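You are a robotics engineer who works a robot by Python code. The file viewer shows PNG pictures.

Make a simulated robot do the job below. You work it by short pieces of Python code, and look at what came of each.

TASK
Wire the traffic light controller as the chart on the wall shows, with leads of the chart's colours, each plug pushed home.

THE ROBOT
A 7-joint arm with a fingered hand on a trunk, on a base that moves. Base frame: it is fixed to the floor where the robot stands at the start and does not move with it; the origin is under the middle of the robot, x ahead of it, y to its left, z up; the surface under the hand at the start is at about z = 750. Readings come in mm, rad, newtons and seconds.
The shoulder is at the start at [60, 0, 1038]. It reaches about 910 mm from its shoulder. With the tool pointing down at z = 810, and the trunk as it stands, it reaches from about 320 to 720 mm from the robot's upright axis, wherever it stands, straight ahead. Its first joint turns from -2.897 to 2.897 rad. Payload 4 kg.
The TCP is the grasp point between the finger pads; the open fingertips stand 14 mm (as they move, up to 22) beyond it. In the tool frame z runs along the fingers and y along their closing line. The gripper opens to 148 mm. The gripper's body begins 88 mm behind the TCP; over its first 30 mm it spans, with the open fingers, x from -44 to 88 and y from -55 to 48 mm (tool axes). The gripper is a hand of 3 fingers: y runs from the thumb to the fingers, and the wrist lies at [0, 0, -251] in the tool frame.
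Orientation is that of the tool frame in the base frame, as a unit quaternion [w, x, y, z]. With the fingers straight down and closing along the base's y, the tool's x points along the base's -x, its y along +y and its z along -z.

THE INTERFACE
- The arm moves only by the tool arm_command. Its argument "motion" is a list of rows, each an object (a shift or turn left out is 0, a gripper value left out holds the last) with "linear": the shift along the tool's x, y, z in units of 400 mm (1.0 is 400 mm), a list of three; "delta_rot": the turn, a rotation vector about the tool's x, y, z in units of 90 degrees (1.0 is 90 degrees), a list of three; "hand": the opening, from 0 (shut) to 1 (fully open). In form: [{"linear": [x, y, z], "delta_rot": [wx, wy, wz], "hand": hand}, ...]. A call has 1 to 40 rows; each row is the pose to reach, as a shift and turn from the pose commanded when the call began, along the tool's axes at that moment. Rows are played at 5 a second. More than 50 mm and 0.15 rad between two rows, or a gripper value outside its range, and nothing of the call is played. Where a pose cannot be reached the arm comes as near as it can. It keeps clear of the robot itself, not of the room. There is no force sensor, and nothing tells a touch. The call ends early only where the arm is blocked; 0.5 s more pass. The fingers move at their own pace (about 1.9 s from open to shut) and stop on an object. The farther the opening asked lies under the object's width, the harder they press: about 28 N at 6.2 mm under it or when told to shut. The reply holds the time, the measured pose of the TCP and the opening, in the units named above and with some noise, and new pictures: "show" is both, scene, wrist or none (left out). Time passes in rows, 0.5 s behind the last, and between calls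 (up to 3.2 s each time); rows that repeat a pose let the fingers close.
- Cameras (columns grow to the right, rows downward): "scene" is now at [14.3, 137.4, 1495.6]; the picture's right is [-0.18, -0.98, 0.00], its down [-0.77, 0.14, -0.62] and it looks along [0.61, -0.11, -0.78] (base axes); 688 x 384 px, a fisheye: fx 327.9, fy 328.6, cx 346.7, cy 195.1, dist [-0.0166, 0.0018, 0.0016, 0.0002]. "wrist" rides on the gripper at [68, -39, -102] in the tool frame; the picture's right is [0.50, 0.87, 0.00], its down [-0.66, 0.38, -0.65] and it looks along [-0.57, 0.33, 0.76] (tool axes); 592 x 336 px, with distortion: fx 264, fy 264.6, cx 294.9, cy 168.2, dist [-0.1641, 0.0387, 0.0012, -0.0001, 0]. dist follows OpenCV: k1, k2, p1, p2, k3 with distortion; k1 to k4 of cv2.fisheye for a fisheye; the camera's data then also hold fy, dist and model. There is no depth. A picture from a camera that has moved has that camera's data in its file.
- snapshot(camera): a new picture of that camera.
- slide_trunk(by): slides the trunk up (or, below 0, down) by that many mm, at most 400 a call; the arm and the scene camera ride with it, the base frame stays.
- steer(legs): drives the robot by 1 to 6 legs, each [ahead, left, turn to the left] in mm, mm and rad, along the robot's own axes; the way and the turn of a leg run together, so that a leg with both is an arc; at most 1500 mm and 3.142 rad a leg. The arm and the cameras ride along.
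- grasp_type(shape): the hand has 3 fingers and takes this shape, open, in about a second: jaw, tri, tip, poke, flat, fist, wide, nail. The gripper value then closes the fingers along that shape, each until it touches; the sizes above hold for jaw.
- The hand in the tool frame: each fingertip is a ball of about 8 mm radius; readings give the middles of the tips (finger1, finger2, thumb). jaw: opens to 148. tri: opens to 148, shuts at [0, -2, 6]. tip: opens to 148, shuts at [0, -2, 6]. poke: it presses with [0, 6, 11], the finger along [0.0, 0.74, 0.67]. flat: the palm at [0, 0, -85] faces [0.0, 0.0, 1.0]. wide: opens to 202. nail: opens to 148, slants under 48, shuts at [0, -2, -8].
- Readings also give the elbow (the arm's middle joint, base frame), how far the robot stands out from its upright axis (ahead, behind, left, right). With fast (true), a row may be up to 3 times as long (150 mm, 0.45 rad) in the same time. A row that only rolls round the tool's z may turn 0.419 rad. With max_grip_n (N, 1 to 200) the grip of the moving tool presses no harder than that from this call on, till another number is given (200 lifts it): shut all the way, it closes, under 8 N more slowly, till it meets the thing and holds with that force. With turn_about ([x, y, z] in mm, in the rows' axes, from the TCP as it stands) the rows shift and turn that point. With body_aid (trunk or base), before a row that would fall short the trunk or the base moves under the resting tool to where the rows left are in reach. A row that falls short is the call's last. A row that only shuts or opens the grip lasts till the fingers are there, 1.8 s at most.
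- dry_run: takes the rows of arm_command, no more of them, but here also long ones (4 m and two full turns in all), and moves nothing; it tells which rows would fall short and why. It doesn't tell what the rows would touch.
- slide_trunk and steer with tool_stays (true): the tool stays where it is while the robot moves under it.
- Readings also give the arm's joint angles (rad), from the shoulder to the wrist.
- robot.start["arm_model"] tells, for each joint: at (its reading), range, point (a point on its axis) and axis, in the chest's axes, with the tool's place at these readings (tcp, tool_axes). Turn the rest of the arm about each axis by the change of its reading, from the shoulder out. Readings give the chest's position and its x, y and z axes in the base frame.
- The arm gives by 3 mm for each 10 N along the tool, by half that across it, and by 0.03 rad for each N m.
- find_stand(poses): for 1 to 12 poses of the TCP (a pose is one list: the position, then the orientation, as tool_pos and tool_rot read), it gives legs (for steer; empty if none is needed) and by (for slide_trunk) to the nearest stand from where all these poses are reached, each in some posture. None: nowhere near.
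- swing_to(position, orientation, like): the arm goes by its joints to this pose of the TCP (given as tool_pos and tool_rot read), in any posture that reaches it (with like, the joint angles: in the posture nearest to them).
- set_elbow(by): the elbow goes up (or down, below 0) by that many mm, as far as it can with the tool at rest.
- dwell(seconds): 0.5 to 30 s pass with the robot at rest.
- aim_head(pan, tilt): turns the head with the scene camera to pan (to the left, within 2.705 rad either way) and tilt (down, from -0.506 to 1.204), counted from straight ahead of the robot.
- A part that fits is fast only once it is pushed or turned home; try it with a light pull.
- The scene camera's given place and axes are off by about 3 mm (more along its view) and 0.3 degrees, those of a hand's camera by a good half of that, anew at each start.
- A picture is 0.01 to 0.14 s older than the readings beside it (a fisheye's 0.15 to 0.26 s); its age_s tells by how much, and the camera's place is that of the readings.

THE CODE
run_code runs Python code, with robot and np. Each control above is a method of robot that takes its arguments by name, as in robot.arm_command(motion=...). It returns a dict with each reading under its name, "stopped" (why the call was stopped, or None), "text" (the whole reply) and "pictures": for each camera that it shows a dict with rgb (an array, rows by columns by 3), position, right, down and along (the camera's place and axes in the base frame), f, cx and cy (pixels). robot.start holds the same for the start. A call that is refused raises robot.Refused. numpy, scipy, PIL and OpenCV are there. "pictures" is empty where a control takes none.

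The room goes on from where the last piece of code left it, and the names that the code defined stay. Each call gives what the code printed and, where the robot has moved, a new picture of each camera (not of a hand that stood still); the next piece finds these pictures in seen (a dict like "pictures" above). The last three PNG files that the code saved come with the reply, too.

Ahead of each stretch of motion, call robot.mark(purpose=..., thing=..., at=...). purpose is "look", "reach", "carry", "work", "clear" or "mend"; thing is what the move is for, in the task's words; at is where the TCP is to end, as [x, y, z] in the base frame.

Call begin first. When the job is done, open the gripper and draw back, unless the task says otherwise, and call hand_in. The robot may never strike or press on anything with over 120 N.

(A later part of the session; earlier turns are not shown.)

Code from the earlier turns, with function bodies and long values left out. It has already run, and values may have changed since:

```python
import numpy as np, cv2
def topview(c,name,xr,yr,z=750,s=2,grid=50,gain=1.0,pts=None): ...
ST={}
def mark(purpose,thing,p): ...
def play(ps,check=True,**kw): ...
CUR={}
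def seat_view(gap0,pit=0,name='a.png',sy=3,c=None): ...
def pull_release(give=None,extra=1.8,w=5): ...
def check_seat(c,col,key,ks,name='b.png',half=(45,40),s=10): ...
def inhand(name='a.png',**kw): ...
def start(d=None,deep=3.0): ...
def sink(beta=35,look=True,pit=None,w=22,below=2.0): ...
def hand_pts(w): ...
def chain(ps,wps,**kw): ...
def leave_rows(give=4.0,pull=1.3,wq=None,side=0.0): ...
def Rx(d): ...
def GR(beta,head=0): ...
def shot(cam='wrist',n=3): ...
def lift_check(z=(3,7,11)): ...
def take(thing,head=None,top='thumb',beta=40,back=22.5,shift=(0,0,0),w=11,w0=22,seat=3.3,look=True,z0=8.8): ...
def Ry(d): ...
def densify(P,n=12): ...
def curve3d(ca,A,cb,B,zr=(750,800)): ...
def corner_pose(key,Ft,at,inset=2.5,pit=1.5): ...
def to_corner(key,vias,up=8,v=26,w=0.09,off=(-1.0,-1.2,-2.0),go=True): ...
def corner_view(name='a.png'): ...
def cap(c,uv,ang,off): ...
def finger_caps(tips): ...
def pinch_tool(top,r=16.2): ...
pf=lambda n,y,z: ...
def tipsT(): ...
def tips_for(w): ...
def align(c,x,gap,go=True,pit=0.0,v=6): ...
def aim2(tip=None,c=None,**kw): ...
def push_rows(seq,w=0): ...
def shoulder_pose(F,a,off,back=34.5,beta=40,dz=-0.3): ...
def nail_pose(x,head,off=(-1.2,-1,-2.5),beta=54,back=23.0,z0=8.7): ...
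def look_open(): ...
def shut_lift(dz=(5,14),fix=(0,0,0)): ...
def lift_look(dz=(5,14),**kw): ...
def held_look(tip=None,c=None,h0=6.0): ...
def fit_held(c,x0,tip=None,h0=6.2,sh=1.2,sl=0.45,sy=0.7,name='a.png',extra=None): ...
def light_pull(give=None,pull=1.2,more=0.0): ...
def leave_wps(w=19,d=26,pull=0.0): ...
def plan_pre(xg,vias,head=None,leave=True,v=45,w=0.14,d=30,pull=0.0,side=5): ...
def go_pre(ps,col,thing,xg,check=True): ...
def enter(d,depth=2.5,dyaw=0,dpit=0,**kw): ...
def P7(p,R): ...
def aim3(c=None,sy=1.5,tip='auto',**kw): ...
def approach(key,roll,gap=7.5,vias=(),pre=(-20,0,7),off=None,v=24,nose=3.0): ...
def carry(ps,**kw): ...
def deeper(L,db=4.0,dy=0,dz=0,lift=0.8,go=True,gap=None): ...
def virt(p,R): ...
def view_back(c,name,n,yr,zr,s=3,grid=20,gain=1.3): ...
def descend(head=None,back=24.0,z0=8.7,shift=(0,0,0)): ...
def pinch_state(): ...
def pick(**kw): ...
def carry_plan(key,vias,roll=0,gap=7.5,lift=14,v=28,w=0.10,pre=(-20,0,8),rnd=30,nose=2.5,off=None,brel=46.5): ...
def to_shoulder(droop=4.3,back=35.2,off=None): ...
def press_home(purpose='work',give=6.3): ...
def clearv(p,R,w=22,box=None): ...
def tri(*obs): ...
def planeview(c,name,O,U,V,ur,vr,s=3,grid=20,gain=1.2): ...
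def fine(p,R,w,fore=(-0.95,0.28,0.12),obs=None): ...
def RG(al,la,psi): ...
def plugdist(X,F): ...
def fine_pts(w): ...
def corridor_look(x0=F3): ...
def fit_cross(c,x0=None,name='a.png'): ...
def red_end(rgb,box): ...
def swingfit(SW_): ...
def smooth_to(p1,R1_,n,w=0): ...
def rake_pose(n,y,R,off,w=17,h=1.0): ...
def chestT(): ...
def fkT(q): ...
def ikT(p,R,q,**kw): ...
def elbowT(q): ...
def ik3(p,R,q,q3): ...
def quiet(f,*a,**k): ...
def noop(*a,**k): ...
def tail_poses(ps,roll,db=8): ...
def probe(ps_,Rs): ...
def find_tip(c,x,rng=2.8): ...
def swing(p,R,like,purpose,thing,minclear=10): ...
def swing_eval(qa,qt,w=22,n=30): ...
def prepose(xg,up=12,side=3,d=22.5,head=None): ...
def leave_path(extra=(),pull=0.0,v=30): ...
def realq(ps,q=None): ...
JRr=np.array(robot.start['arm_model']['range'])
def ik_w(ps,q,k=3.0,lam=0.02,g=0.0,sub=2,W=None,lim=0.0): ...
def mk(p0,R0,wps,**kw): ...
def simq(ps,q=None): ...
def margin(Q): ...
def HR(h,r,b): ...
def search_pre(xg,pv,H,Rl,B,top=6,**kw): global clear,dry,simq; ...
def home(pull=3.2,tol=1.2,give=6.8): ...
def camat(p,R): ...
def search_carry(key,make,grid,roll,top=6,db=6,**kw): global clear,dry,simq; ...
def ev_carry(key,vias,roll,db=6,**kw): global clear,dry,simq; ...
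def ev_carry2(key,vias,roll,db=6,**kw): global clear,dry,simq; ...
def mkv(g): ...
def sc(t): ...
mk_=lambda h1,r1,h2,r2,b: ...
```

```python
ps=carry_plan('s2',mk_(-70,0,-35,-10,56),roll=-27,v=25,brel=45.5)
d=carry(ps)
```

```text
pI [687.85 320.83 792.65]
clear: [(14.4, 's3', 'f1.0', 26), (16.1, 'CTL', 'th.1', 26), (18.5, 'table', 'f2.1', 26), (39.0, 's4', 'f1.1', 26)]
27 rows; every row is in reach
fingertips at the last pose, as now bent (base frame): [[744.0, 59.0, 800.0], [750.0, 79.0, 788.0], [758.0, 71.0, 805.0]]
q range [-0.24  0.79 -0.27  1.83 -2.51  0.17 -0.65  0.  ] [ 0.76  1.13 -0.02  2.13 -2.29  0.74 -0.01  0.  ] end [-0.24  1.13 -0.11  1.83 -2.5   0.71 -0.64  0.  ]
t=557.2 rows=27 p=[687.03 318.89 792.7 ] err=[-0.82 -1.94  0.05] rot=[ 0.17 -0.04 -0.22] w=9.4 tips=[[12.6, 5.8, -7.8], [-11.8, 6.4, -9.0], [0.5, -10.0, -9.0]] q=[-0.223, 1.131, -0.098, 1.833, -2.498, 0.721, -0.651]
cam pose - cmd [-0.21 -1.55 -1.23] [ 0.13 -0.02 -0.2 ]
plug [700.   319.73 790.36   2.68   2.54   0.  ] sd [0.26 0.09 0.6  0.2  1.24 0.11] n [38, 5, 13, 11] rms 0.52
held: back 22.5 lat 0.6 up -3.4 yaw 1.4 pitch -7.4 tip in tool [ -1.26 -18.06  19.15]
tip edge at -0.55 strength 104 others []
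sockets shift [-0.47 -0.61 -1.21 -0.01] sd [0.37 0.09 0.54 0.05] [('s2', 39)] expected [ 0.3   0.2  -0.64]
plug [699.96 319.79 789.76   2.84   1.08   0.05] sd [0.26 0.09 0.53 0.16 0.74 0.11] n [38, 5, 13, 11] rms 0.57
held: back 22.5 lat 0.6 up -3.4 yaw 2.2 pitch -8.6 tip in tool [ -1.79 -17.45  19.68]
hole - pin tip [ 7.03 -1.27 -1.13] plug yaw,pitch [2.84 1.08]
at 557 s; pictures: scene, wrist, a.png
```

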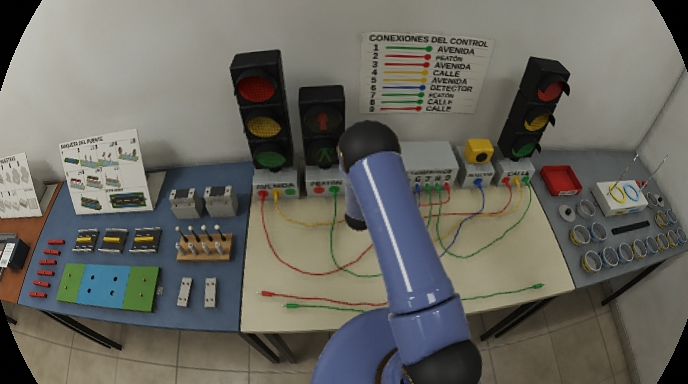

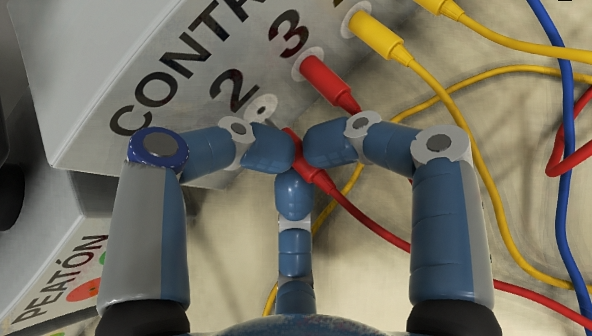

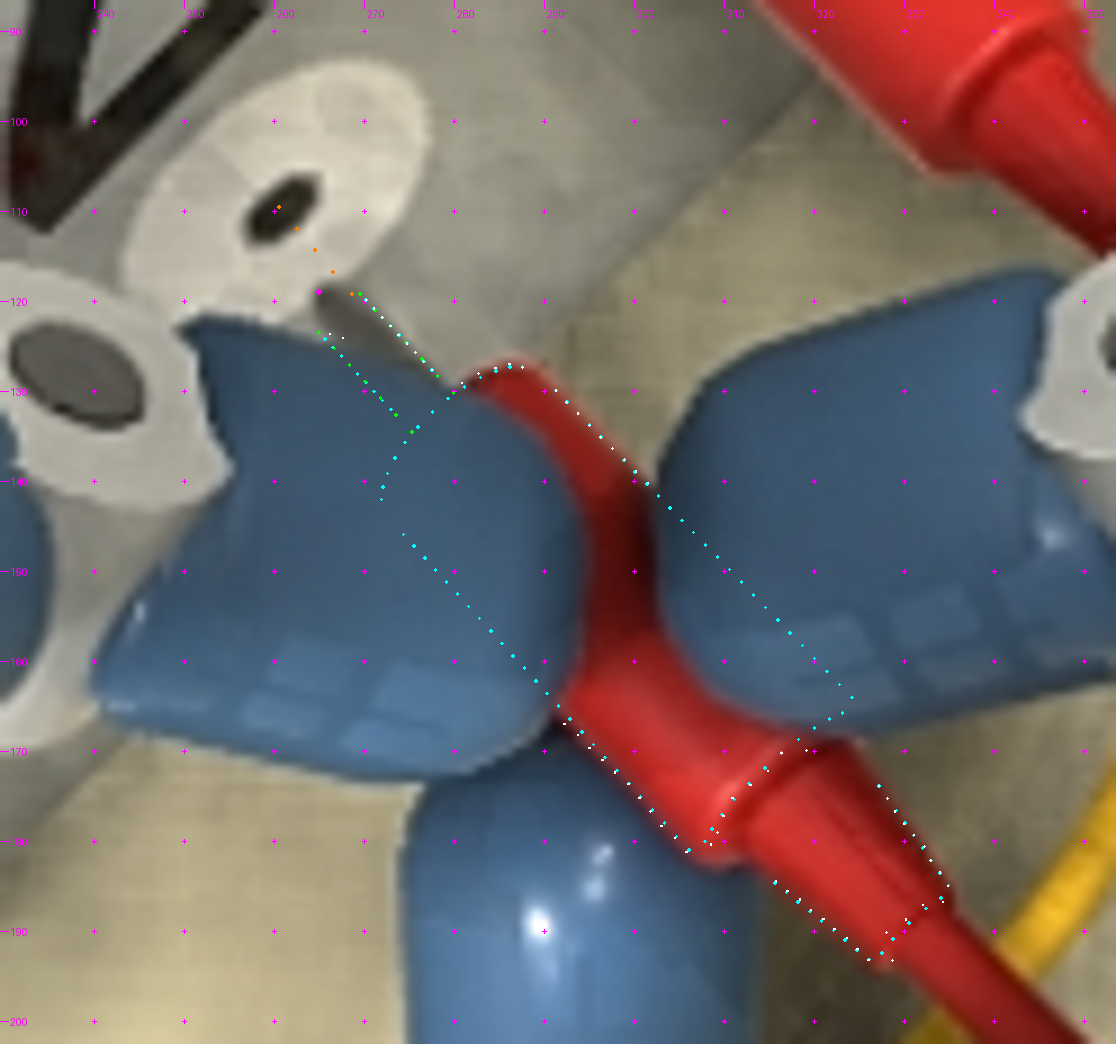

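```python
d=enter(d+[0,-0.3,0],depth=2.4,dyaw=-1.5,dpit=1.0,sy=2)
```

```text
clear: [(7.0, 'CTL', 'th.1', 0), (7.9, 's3', 'f1.0', 0)]
t=558.0 rows=3 p=[697.04 319.47 790.5 ] err=[-0.19 -0.48 -0.55] rot=[ 0.2   0.19 -0.03] w=9.5 tips=[[12.6, 5.8, -7.8], [-11.8, 6.4, -9.0], [0.5, -10.0, -9.0]] q=[-0.234, 1.154, -0.103, 1.787, -2.454, 0.714, -0.667]
cam pose - cmd [ 0.38 -0.88 -0.8 ] [0.09 0.21 0.09]
sockets shift [-0.02 -0.21 -0.24  0.  ] sd [0.42 0.11 0.68 0.06] [('s2', 25)] expected [ 0.28 -0.2  -0.12]
plug [709.74 319.25 789.82   1.43   4.55  -0.01] sd [0.25 0.09 0.6  0.2  1.32 0.11] n [39, 5, 13, 13] rms 0.58
held: back 22.2 lat 0.7 up -3.4 yaw 0.8 pitch -6.3 tip in tool [ -0.9  -18.37  18.51]
hole - pin tip [-2.27  0.02 -1.07] plug yaw,pitch [1.43 4.55]
at 558 s; pictures: scene, wrist, a.png
```

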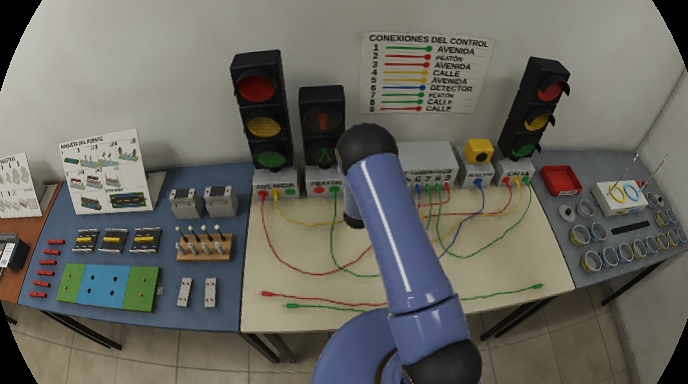

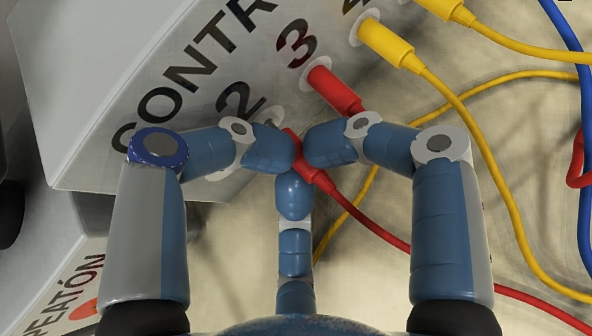

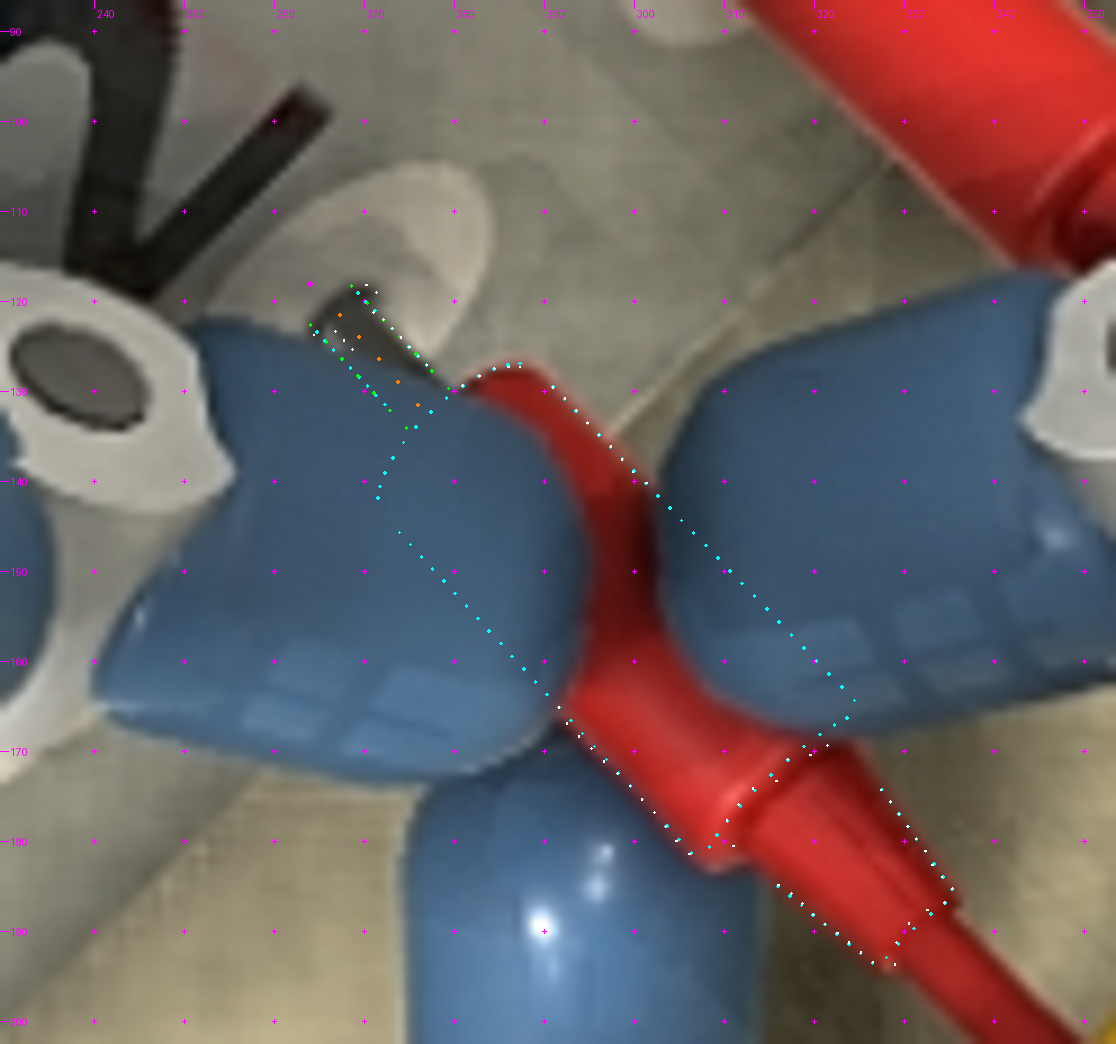

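```python
x=deeper(6.3,6,0.0,-0.4); print(CUR['S'][0]-x[0])
```

```text
clear: [(3.9, 'CTL', 'th.1', 0), (6.0, 's3', 'f1.0', 0), (31.6, 's4', 'f1.1', 0)]
t=559.2 rows=3 p=[702.07 318.54 791.4 ] err=[-1.19 -1.85 -0.92] rot=[-0.03  0.04  0.13] w=10.2 tips=[[12.3, 5.4, -9.9], [-11.9, 6.7, -8.3], [0.5, -8.1, -12.3]] q=[-0.206, 1.192, -0.089, 1.803, -2.588, 0.848, -0.565]
cam pose - cmd [-1.2  -0.86 -1.84] [0.05 0.14 0.16]
sockets shift [-0.91  0.38 -0.86  0.  ] sd [0.47 0.12 0.67 0.06] [('s2', 21)] expected [-0.01  0.49 -0.46]
plug [714.09 319.76 788.79   2.3    3.76   0.08] sd [0.5  0.15 0.6  0.29 1.65 0.13] n [34, 6, 11, 8] rms 0.52
pin depth 7.54 yaw 2.3 pitch 3.8
  tip behind front 23.3 offset [-0.29 -9.27 10.06] dist 13.7
  tip behind front 22.1 offset [-0.28 11.37 -2.69] dist 11.7
  tip behind front 15.8 offset [-1.26  6.32 15.26] dist 16.6
6.444417411845052
at 559 s; pictures: scene, wrist, a.png
```

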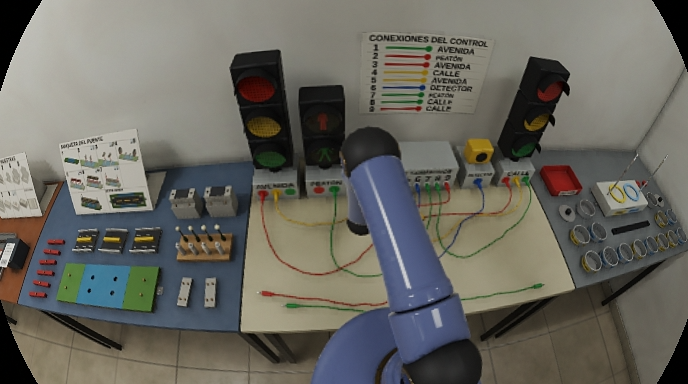

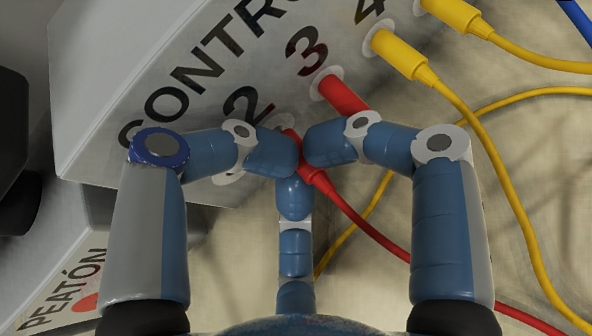

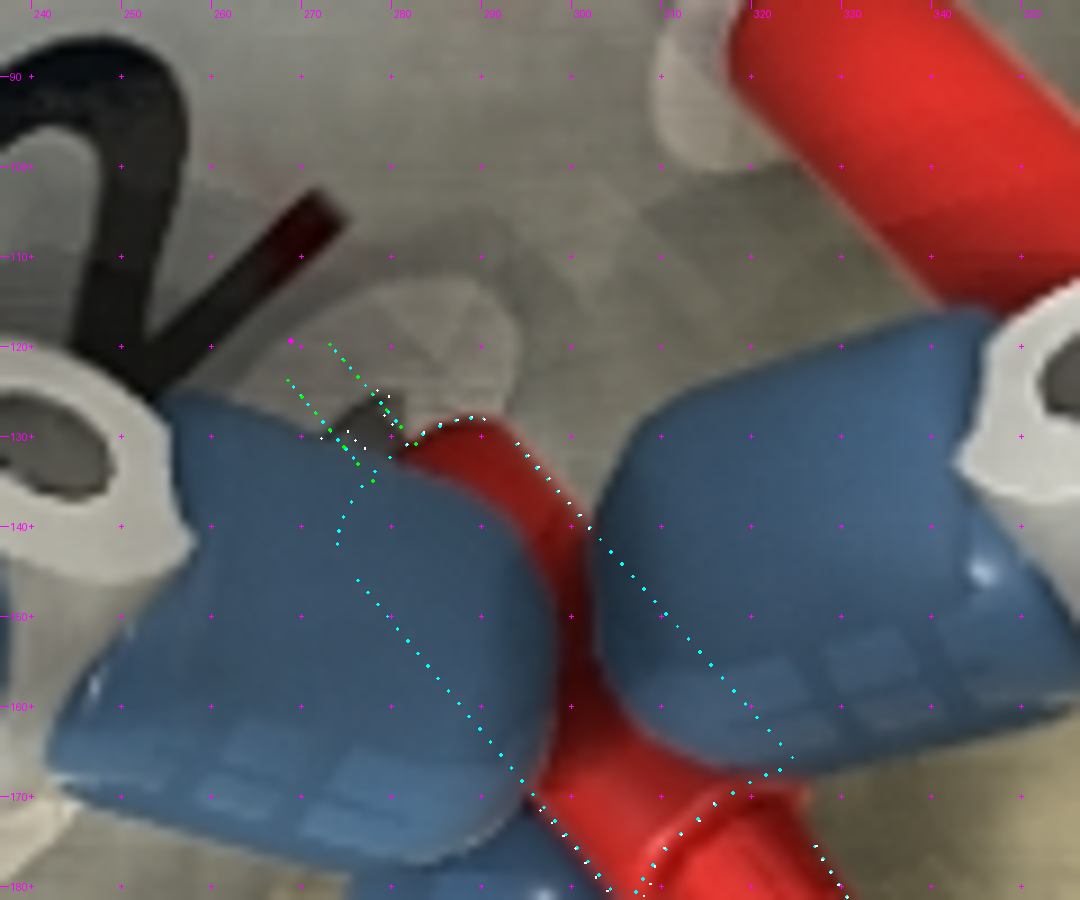

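```python
home()
```

```text
clear: [(2.8, 's3', 'f1.1', 0), (3.1, 'CTL', 'th.1', 0), (30.3, 's4', 'f1.1', 0)]
t=560.4 rows=3 p=[691.4  320.06 787.5 ] err=[ 1.66 -0.21 -0.75] rot=[ 0.07 -0.16 -0.  ] w=16.3 tips=[[13.9, 6.6, -7.8], [-14.0, 8.2, -8.2], [0.5, -13.2, -10.0]] q=[-0.209, 1.164, -0.091, 1.834, -2.576, 0.798, -0.592]
cam pose - cmd [-0.2  -0.35 -0.02] [ 0.23 -0.14  0.18]
sockets shift [-1.31 -0.08 -0.09 -0.01] sd [0.43 0.1  0.55 0.05] [('s2', 33)] expected [-0.93 -0.07  0.36]
plug [713.33 319.38 789.6    1.18   3.95   0.05] sd [0.5  0.13 0.6  0.31 1.4  0.12] n [38, 13, 14, 13] rms 0.57
pin depth 7.18 yaw 1.2 pitch 4.0
  tip behind front 33.8 offset [ -0.26 -11.22   7.15] dist 13.3
  tip behind front 35.6 offset [ 0.15 13.28 -6.16] dist 14.6
  tip behind front 21.9 offset [-1.21  8.   15.13] dist 17.2
shoulder ok True 35.4 [-0.03  0.78  0.13]
back 35.4 off [-0.03  0.78  0.13] gap 6.8 push [14.32  0.54  1.03]
t=562.7 rows=6 p=[695.14 319.73 788.9 ] err=[-8.94 -0.08  0.2 ] rot=[ 0.18  0.34 -0.21] w=7.6 tips=[[11.4, 9.0, -7.5], [-9.6, 8.5, -7.7], [-0.1, -5.0, -14.3]] q=[-0.213, 1.166, -0.096, 1.808, -2.555, 0.764, -0.611]
cam pose - cmd [-9.32 -0.17 -0.4 ] [ 0.15  0.4  -0.12]
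sockets shift [-0.52 -0.63 -0.55 -0.01] sd [0.41 0.1  0.57 0.05] [('s2', 38)] expected [-0.19 -0.05 -0.3 ]
plug [714.92 318.74 788.64   1.51   7.51  -0.1 ] sd [0.53 0.13 0.59 0.44 2.64 0.14] n [33, 13, 7, 10] rms 0.65
pin depth 7.95 yaw 1.5 pitch 7.5
  tip behind front 31.3 offset [-0.69 -9.37  7.12] dist 11.8
  tip behind front 31.8 offset [-0.01  9.61 -1.83] dist 9.8
  tip behind front 25.9 offset [-2.13  7.56 14.67] dist 16.6
give -9.1
NOT HOME
at 563 s; pictures: scene, wrist, b.png, a.png
```

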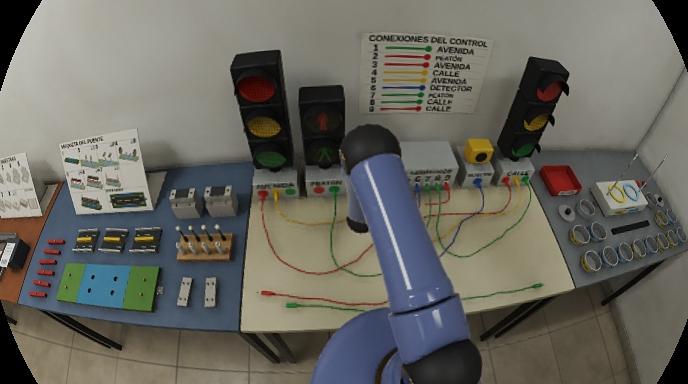

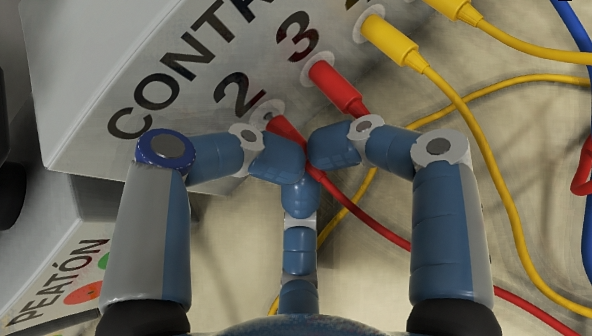

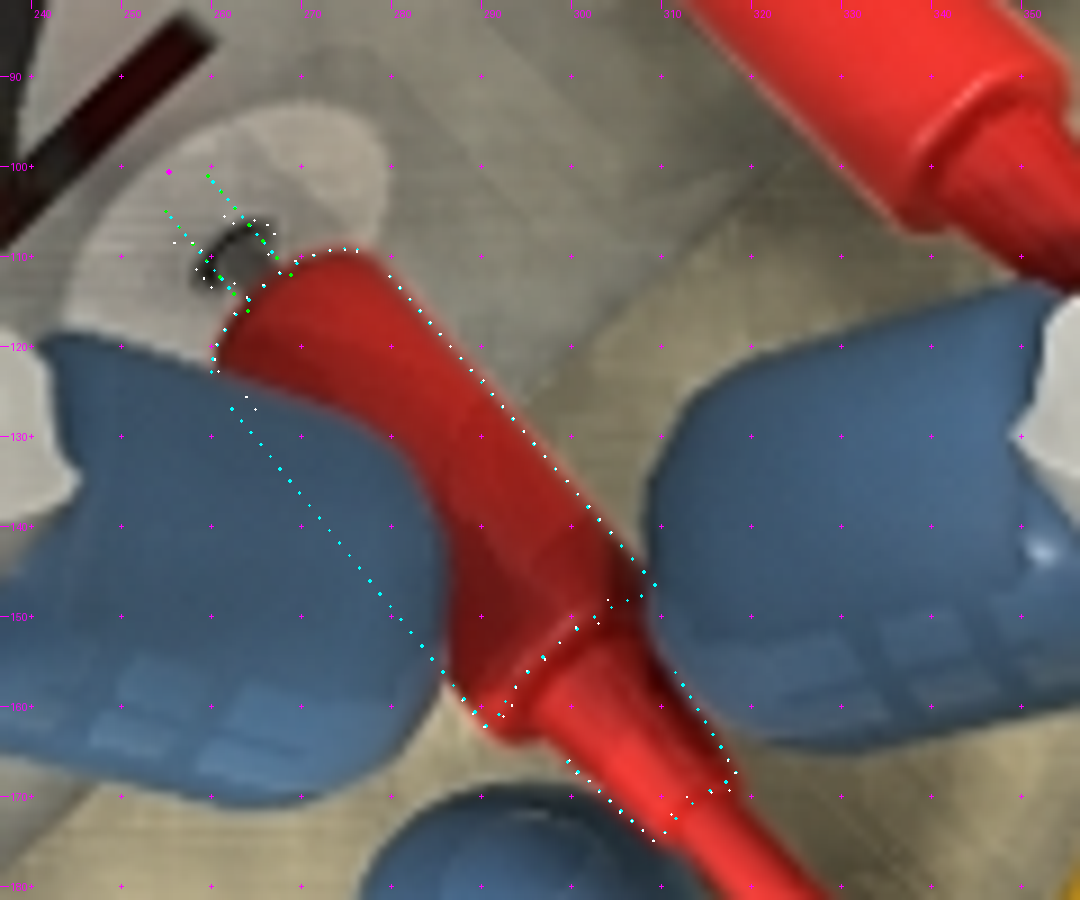

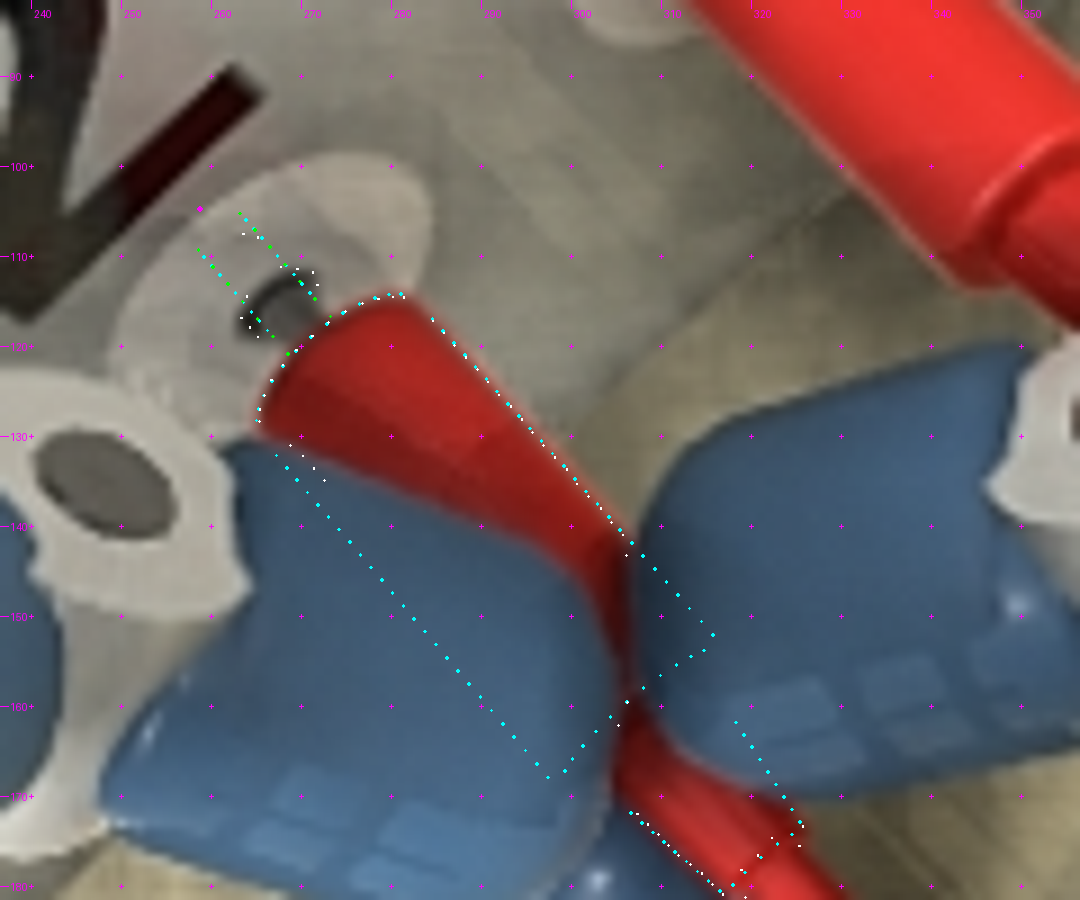

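```python
p0,R=ST['p'].copy(),ST['R']
ps=[(p0+[-3.5,0,2.0],R,0),(p0+[-1.5,0,2.6],R,0),(p0+[1.0,0,2.4],R,0)]
mark('mend',CUR['thing']+' home in socket 2',ps[-1][0]); play(ps,max_grip_n=16)
x=seat_view(1.0,1.5,sy=1.5); c=CUR['cs']; CUR['give']=(0.5*(c['tp']+c['rp'])-c['cp'])[0]; print('give',CUR['give'],'gap',CUR['S'][0]-x[0])
```

```text
t=563.6 rows=3 p=[700.84 320.44 790.9 ] err=[-4.23  0.63 -0.2 ] rot=[ 0.21  0.04 -0.05] w=7.1 tips=[[10.8, 8.0, -7.4], [-9.6, 8.5, -7.7], [-0.1, -5.0, -14.3]] q=[-0.211, 1.164, -0.098, 1.798, -2.557, 0.756, -0.614]
cam pose - cmd [-5.74  0.98  0.19] [ 0.2   0.22 -0.08]
sockets shift [-1.49  0.36  0.01  0.01] sd [0.44 0.12 0.69 0.06] [('s2', 21)] expected [-0.75  0.18  0.2 ]
plug [719.74 319.63 789.94   1.19   1.9   -0.22] sd [0.5  0.16 0.56 0.53 2.28 0.16] n [31, 13, 5, 0] rms 0.52
pin depth 13.79 yaw 1.2 pitch 1.9
  tip behind front 31.2 offset [-0.03 -8.43  6.07] dist 10.4
  tip behind front 31.7 offset [-0.09  9.7  -3.28] dist 10.2
  tip behind front 27.5 offset [-0.62  7.7  13.87] dist 15.9
give -4.987371704388806 gap 0.21413499705749928
at 564 s; pictures: scene, wrist, a.png
```

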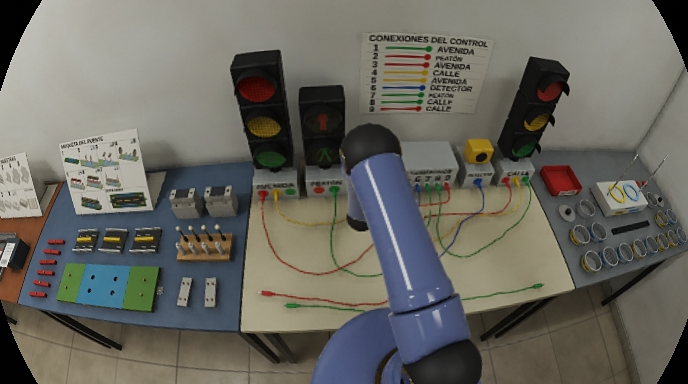

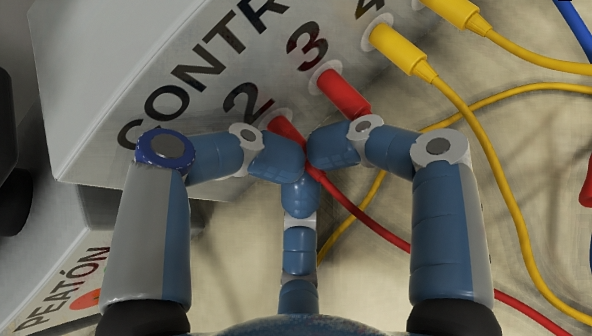

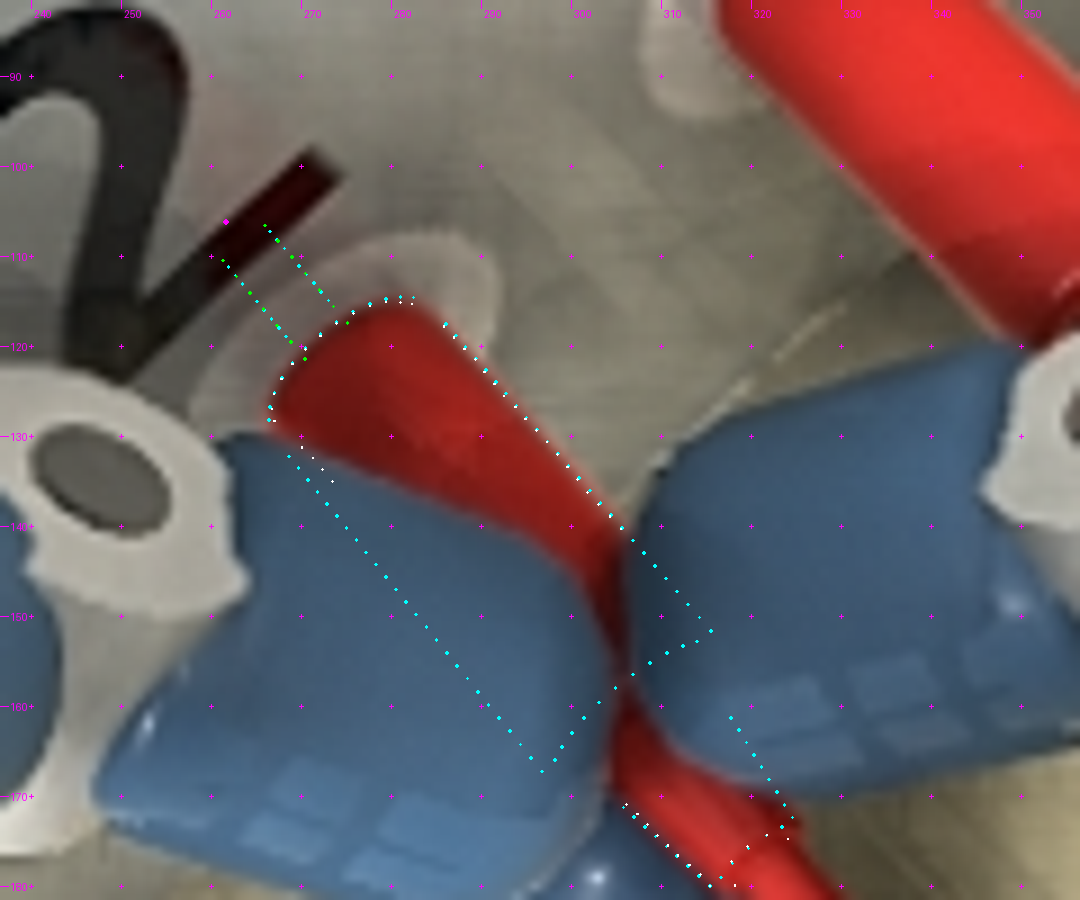

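```python
x=light_pull(give=-CUR['give']-0.7,pull=3.2,more=1.5); print(CUR['S'][0]-x[0])
cs=shot('scene'); topview(cs,'t.png',(270,760),(-320,780),z=754,s=1.4); topview(cs,'u.png',(290,470),(500,760),z=756,s=4.5)
```

```text
t=564.8 rows=4 p=[698.55 320.02 791.8 ] err=[ 0.96 -0.14  0.01] rot=[ 0.16 -0.21  0.05] w=6.4 tips=[[11.0, 7.0, -7.4], [-10.1, 8.0, -7.6], [-0.1, -6.2, -12.7]] q=[-0.211, 1.159, -0.096, 1.812, -2.564, 0.77, -0.607]
cam pose - cmd [ 1.22  0.41 -0.29] [ 0.21 -0.11  0.11]
sockets shift [1.09 0.34 0.62 0.01] sd [0.49 0.24 0.67 0.06] [('s2', 22)] expected [ 0.13  0.27 -0.15]
plug [720.13 319.3  790.53   0.97  -1.04  -0.21] sd [0.56 0.15 0.62 0.52 2.5  0.16] n [31, 13, 4, 1] rms 0.55
pin depth 11.61 yaw 1.0 pitch -1.0
  tip behind front 31.7 offset [ 0.23 -8.3   4.78] dist 9.6
  tip behind front 32.0 offset [-0.27 10.25 -5.31] dist 11.5
  tip behind front 27.2 offset [ 0.09  7.63 11.94] dist 14.2
2.3933700942277483
at 565 s; pictures: scene, wrist, a.png, t.png, u.png
```

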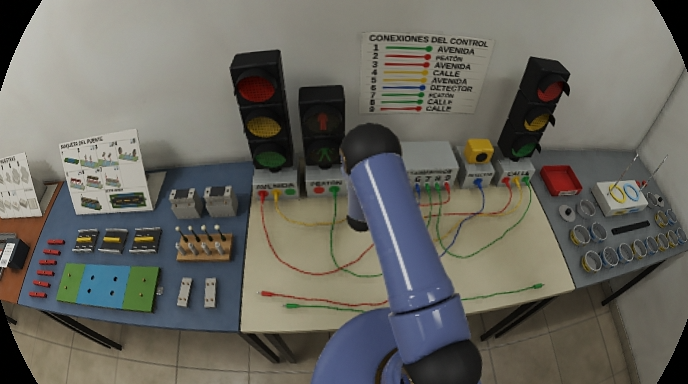

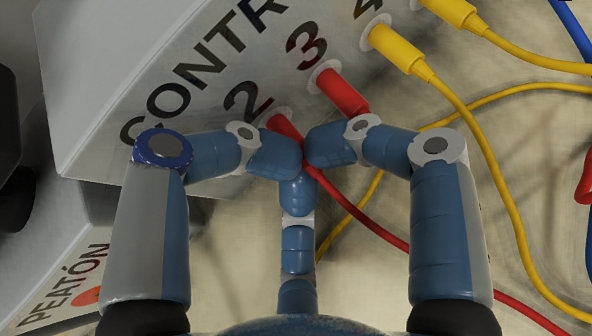

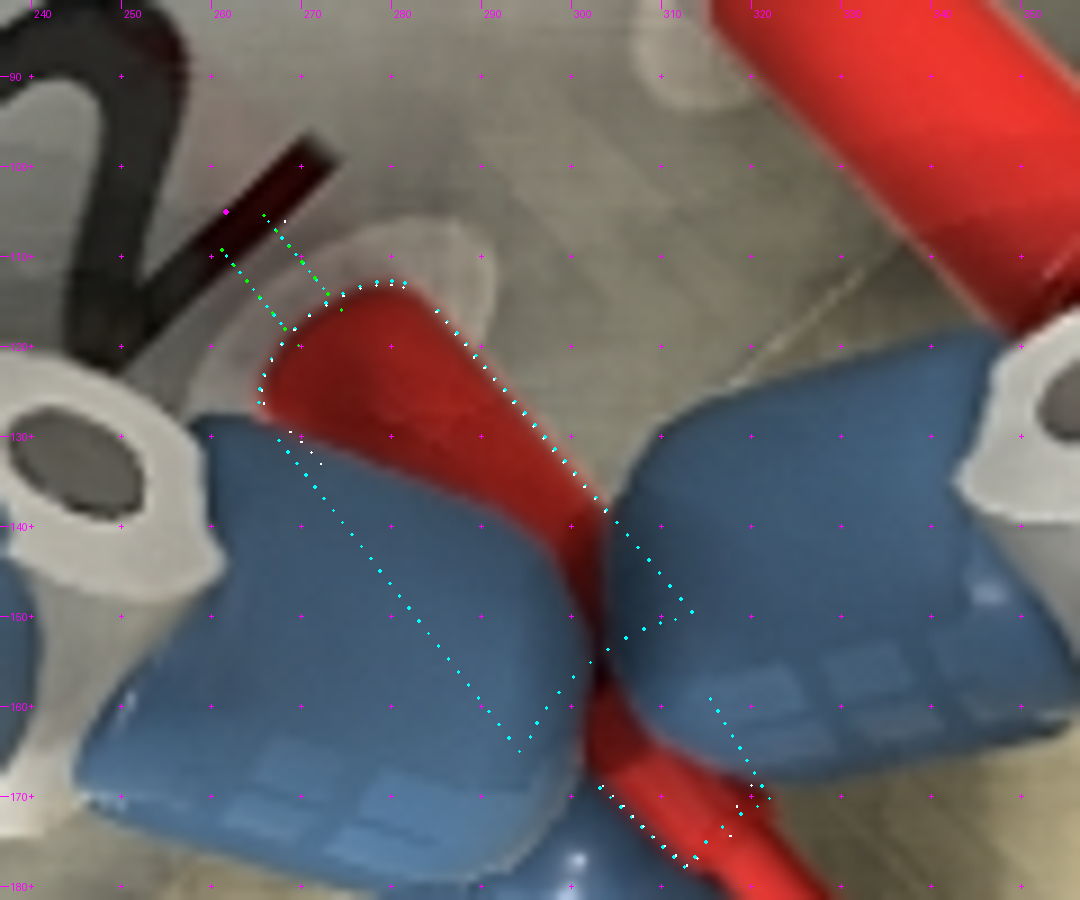

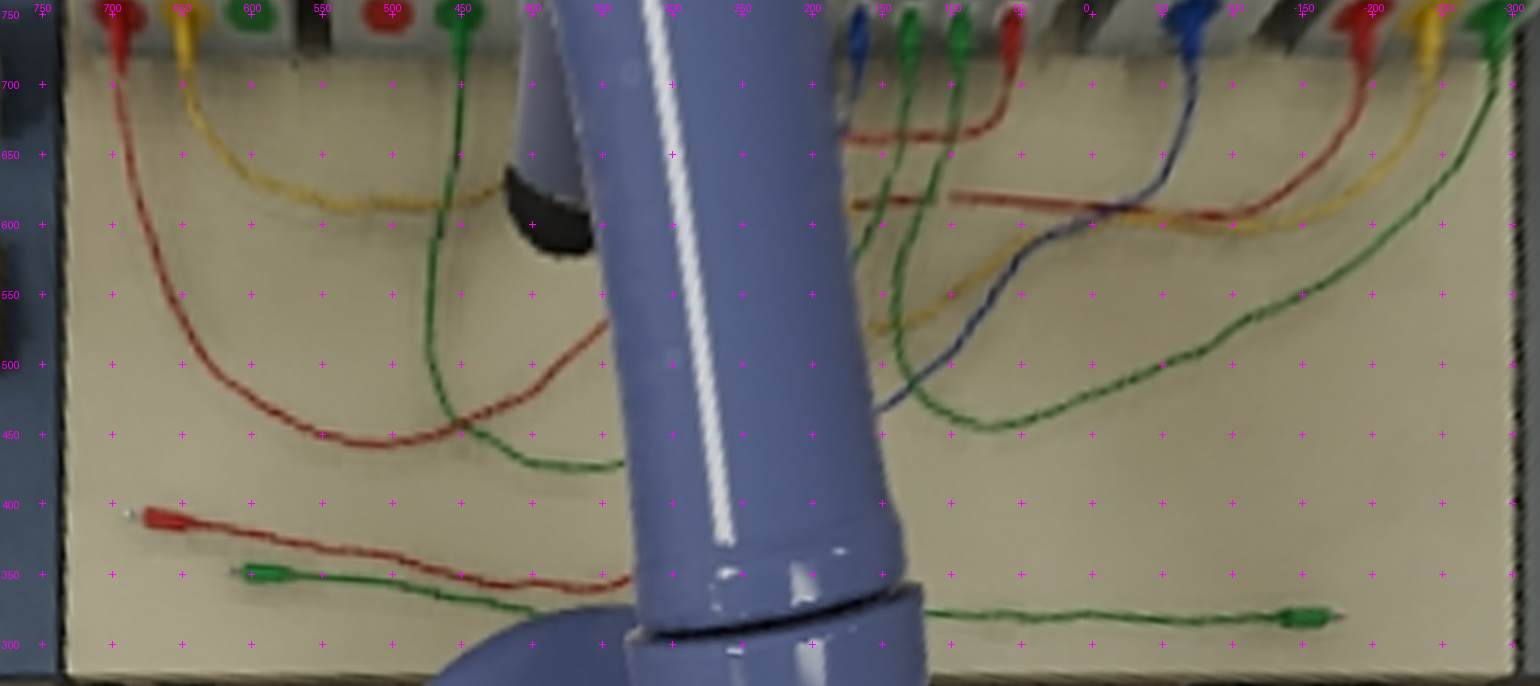

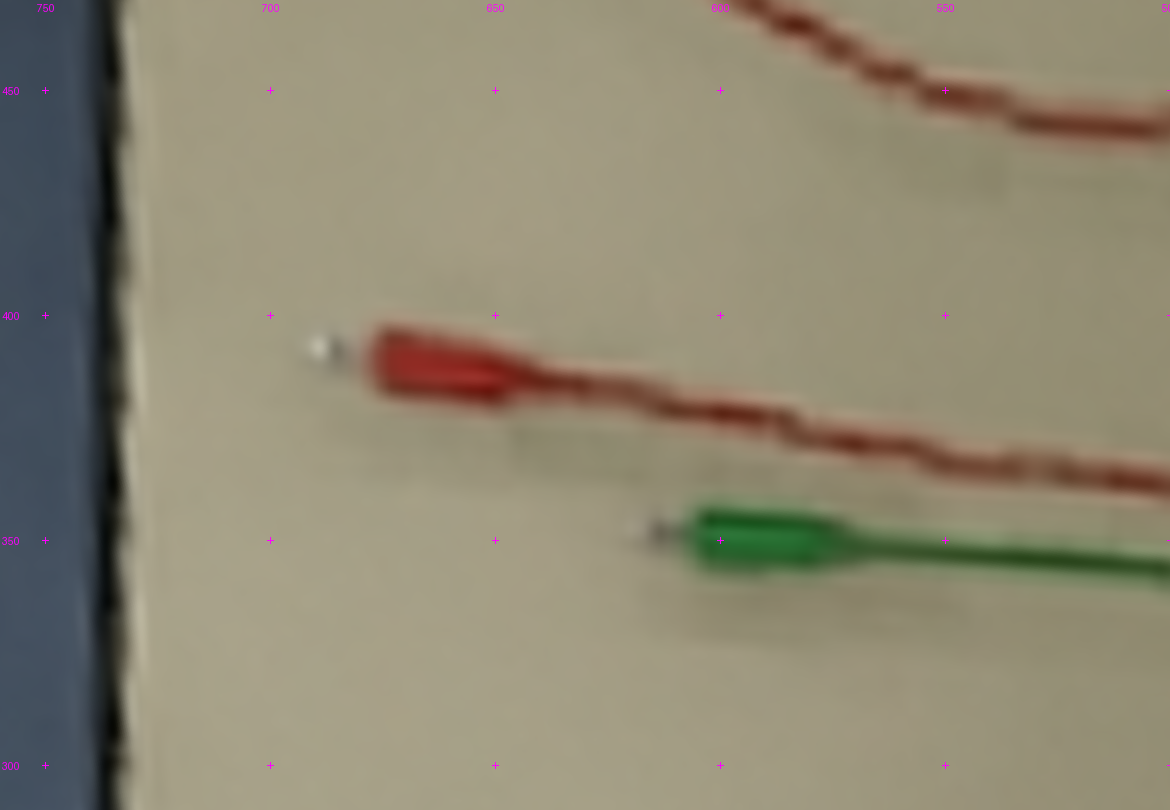

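```python
xg=np.array([391.,677.,756.1,82.,0.])
res=search_pre(xg,[((590,470,875),None),((470,620,850),(60,0,56))],[10,25,40],[-25,-10,10,25],[45,55,65],leave=True,pull=0.8)
```

```text
(np.float64(-0.069), (25, -25, 45), 19, 0.01, np.float64(0.21), [0.15, 1.31, 0.75, 2.14, -2.85, 0.38, -1.65])
(np.float64(-0.069), (25, -10, 55), 18, 0.0, np.float64(0.19), [0.15, 1.31, 0.75, 2.14, -2.85, 0.38, -1.65])
(np.float64(-0.071), (40, -25, 55), 18, 0.0, np.float64(0.19), [0.15, 1.31, 0.75, 2.14, -2.85, 0.38, -1.65])
(np.float64(-0.072), (25, 10, 55), 20, 0.0, np.float64(0.19), [0.15, 1.31, 0.75, 2.14, -2.86, 0.38, -1.64])
(np.float64(-0.073), (40, -10, 55), 19, 0.0, np.float64(0.21), [0.14, 1.31, 0.75, 2.14, -2.86, 0.38, -1.64])
(np.float64(-0.073), (40, -10, 65), 19, 0.0, np.float64(0.19), [0.15, 1.31, 0.75, 2.14, -2.86, 0.38, -1.65])
at 565 s; pictures: none, as the robot has not moved
```

```python
print(JRr.T)
def fam(p,R,q3s=(-1.2,-0.9,-0.6,-0.3,0,0.3,0.6,0.9)):
    for q3 in q3s:
        sols=[]
        for s in ([0,1.1,q3,2,-2.5,0.6,-1],[0,1.1,q3,2,0.6,-0.6,1],[0,1.1,q3,2,-1,0.6,-2],[0,1.1,q3,2,2,0.6,1],[0,1.1,q3,2,-1,-0.6,-2]):
            q,e=ik3(p,R,s,q3); q=(q+np.pi)%(2*np.pi)-np.pi
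            if e<0.5 and q[3]>0 and q[1]>0 and not any(np.abs(q-t).max()<0.02 for t in sols): sols.append(q)
        print(q3,[(t.round(2).tolist(),round(margin(t[None]),2)) for t in sorted(sols,key=lambda t:-t[5])])
pg,Rg=nail_pose(xg,xg[3]); print('pick'); fam(pg,Rg)
print('Pr'); fam(np.array([688,502.5,792.7]),HR(0,-18,47)); print('Pr deep'); fam(np.array([702,502.5,791]),HR(0,-18,41),(-0.6,-0.3,0,0.3))
xG=np.array([351.,605.,756.1,87.,0.]); print('G3L'); fam(*nail_pose(xG,87))
print('Ag'); fam(np.array([688,594,792.7]),HR(0,18,47))
```

```text
[[-2.86 -1.47 -2.57  0.03 -2.86 -2.01 -3.  ]
 [ 2.86  2.06  2.57  2.57  2.86  2.01  3.  ]]
pick
-1.2 [([-1.74, 1.95, -1.2, 2.14, 2.68, 1.69, 1.25], 0.11), ([-1.74, 1.95, -1.2, 2.14, -0.46, -1.69, -1.89], 0.11)]
-0.9 [([-1.46, 1.46, -0.9, 2.14, 2.4, 1.36, 0.77], 0.42), ([-1.46, 1.46, -0.9, 2.14, -0.74, -1.36, -2.37], 0.42)]
-0.6 [([-1.17, 1.2, -0.6, 2.14, 2.3, 1.08, 0.48], 0.42), ([-1.17, 1.2, -0.6, 2.14, -0.84, -1.08, -2.67], 0.34)]
-0.3 [([-0.88, 1.07, -0.3, 2.14, 2.28, 0.84, 0.23], 0.42), ([-0.88, 1.07, -0.3, 2.14, -0.86, -0.85, -2.91], 0.09)]
0 [([-0.59, 1.03, 0.0, 2.14, 2.34, 0.65, -0.03], 0.42), ([-0.59, 1.03, 0.0, 2.14, -0.8, -0.65, 3.11], -0.11)]
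0.3 [([-0.29, 1.07, 0.3, 2.14, 2.54, 0.47, -0.42], 0.33), ([-0.29, 1.07, 0.3, 2.14, -0.61, -0.47, 2.72], 0.28)]
0.6 [([0.0, 1.2, 0.6, 2.14, 3.04, 0.36, -1.14], -0.18), ([0.0, 1.2, 0.6, 2.14, -0.1, -0.36, 2.0], 0.42)]
0.9 [([0.29, 1.46, 0.9, 2.14, -2.53, 0.47, -2.12], 0.33), ([0.29, 1.46, 0.9, 2.14, 0.61, -0.47, 1.02], 0.42)]
Pr
-1.2 [([-1.25, 1.7, -1.2, 1.61, 1.84, 0.41, 2.54], 0.36), ([-1.25, 1.7, -1.2, 1.61, -1.3, -0.41, -0.6], 0.36)]
-0.9 [([-1.11, 1.44, -0.9, 1.61, 1.9, 0.11, 2.19], 0.62), ([-1.11, 1.44, -0.9, 1.61, -1.24, -0.11, -0.95], 0.62)]
-0.6 [([-0.91, 1.27, -0.6, 1.61, -1.84, 0.16, -0.61], 0.79), ([-0.92, 1.27, -0.6, 1.61, 1.3, -0.16, 2.54], 0.47)]
-0.3 [([-0.7, 1.17, -0.3, 1.61, -1.84, 0.38, -0.84], 0.89), ([-0.7, 1.17, -0.3, 1.61, 1.31, -0.38, 2.31], 0.7)]
0 [([-0.48, 1.14, 0.0, 1.61, -1.91, 0.59, -0.97], 0.92), ([-0.48, 1.14, 0.0, 1.61, 1.23, -0.59, 2.17], 0.83)]
0.3 [([-0.25, 1.17, 0.3, 1.61, -2.01, 0.79, -1.1], 0.85), ([-0.25, 1.17, 0.3, 1.61, 1.13, -0.79, 2.04], 0.89)]
0.6 [([-0.04, 1.27, 0.6, 1.61, -2.14, 0.99, -1.25], 0.72), ([-0.04, 1.27, 0.6, 1.61, 1.0, -0.99, 1.89], 0.79)]
0.9 [([0.16, 1.44, 0.9, 1.61, -2.31, 1.2, -1.43], 0.56), ([0.16, 1.44, 0.9, 1.61, 0.84, -1.2, 1.71], 0.62)]
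Pr deep
-0.6 [([-0.91, 1.32, -0.6, 1.6, -2.17, 0.27, -0.25], 0.7), ([-0.91, 1.32, -0.6, 1.6, 0.97, -0.27, 2.89], 0.11)]
-0.3 [([-0.7, 1.21, -0.3, 1.6, -2.07, 0.48, -0.6], 0.79), ([-0.7, 1.22, -0.3, 1.6, 1.07, -0.48, 2.54], 0.46)]
0 [([-0.47, 1.18, 0.0, 1.6, -2.11, 0.67, -0.8], 0.76), ([-0.47, 1.18, 0.0, 1.6, 1.03, -0.67, 2.34], 0.66)]
0.3 [([-0.24, 1.22, 0.3, 1.6, -2.19, 0.86, -0.98], 0.67), ([-0.24, 1.22, 0.3, 1.6, 0.95, -0.86, 2.16], 0.84)]
G3L
-1.2 []
-0.9 [([-1.43, 1.55, -0.9, 2.32, 2.41, 1.61, 0.55], 0.24), ([-1.43, 1.55, -0.9, 2.32, -0.73, -1.61, -2.59], 0.24)]
-0.6 [([-1.08, 1.22, -0.6, 2.32, 2.26, 1.25, 0.21], 0.24), ([-1.08, 1.22, -0.6, 2.32, -0.88, -1.25, -2.93], 0.07)]
-0.3 [([-0.75, 1.07, -0.3, 2.32, 2.23, 0.98, -0.03], 0.24), ([-0.75, 1.07, -0.3, 2.32, -0.91, -0.98, 3.11], -0.11)]
0 [([-0.42, 1.03, 0.0, 2.32, 2.28, 0.75, -0.28], 0.24), ([-0.42, 1.03, 0.0, 2.32, -0.86, -0.75, 2.87], 0.14)]
0.3 [([-0.1, 1.07, 0.3, 2.32, 2.44, 0.54, -0.62], 0.24), ([-0.1, 1.07, 0.3, 2.32, -0.7, -0.54, 2.52], 0.24)]
0.6 [([0.24, 1.22, 0.6, 2.32, 2.96, 0.38, -1.34], -0.09), ([0.24, 1.22, 0.6, 2.32, -0.18, -0.38, 1.8], 0.24)]
0.9 [([0.59, 1.55, 0.9, 2.32, -2.47, 0.52, -2.49], 0.24), ([0.59, 1.55, 0.9, 2.32, 0.67, -0.52, 0.65], 0.24)]
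Ag
-1.2 [([-1.24, 1.71, -1.2, 1.65, 2.56, 0.76, 2.34], 0.3), ([-1.24, 1.71, -1.2, 1.65, -0.58, -0.76, -0.8], 0.35)]
-0.9 [([-1.08, 1.44, -0.9, 1.65, 2.62, 0.59, 1.9], 0.24), ([-1.08, 1.44, -0.9, 1.65, -0.52, -0.59, -1.24], 0.62)]
-0.6 [([-0.89, 1.26, -0.6, 1.65, 2.8, 0.47, 1.4], 0.06), ([-0.88, 1.26, -0.6, 1.65, -0.34, -0.47, -1.74], 0.8)]
-0.3 [([-0.66, 1.16, -0.3, 1.65, 3.08, 0.42, 0.86], -0.22), ([-0.66, 1.16, -0.3, 1.65, -0.06, -0.42, -2.28], 0.72)]
0 [([-0.43, 1.13, 0.0, 1.65, -2.91, 0.44, 0.33], -0.05), ([-0.43, 1.13, 0.0, 1.65, 0.23, -0.44, -2.81], 0.19)]
0.3 [([-0.2, 1.16, 0.3, 1.65, -2.71, 0.51, -0.12], 0.16), ([-0.2, 1.16, 0.3, 1.65, 0.44, -0.51, 3.02], -0.02)]
0.6 [([0.02, 1.26, 0.6, 1.65, -2.59, 0.63, -0.51], 0.27), ([0.02, 1.26, 0.6, 1.65, 0.55, -0.63, 2.63], 0.37)]
0.9 [([0.21, 1.44, 0.9, 1.65, -2.56, 0.78, -0.87], 0.3), ([0.21, 1.44, 0.9, 1.65, 0.58, -0.78, 2.27], 0.62)]
at 565 s; pictures: none, as the robot has not moved
```

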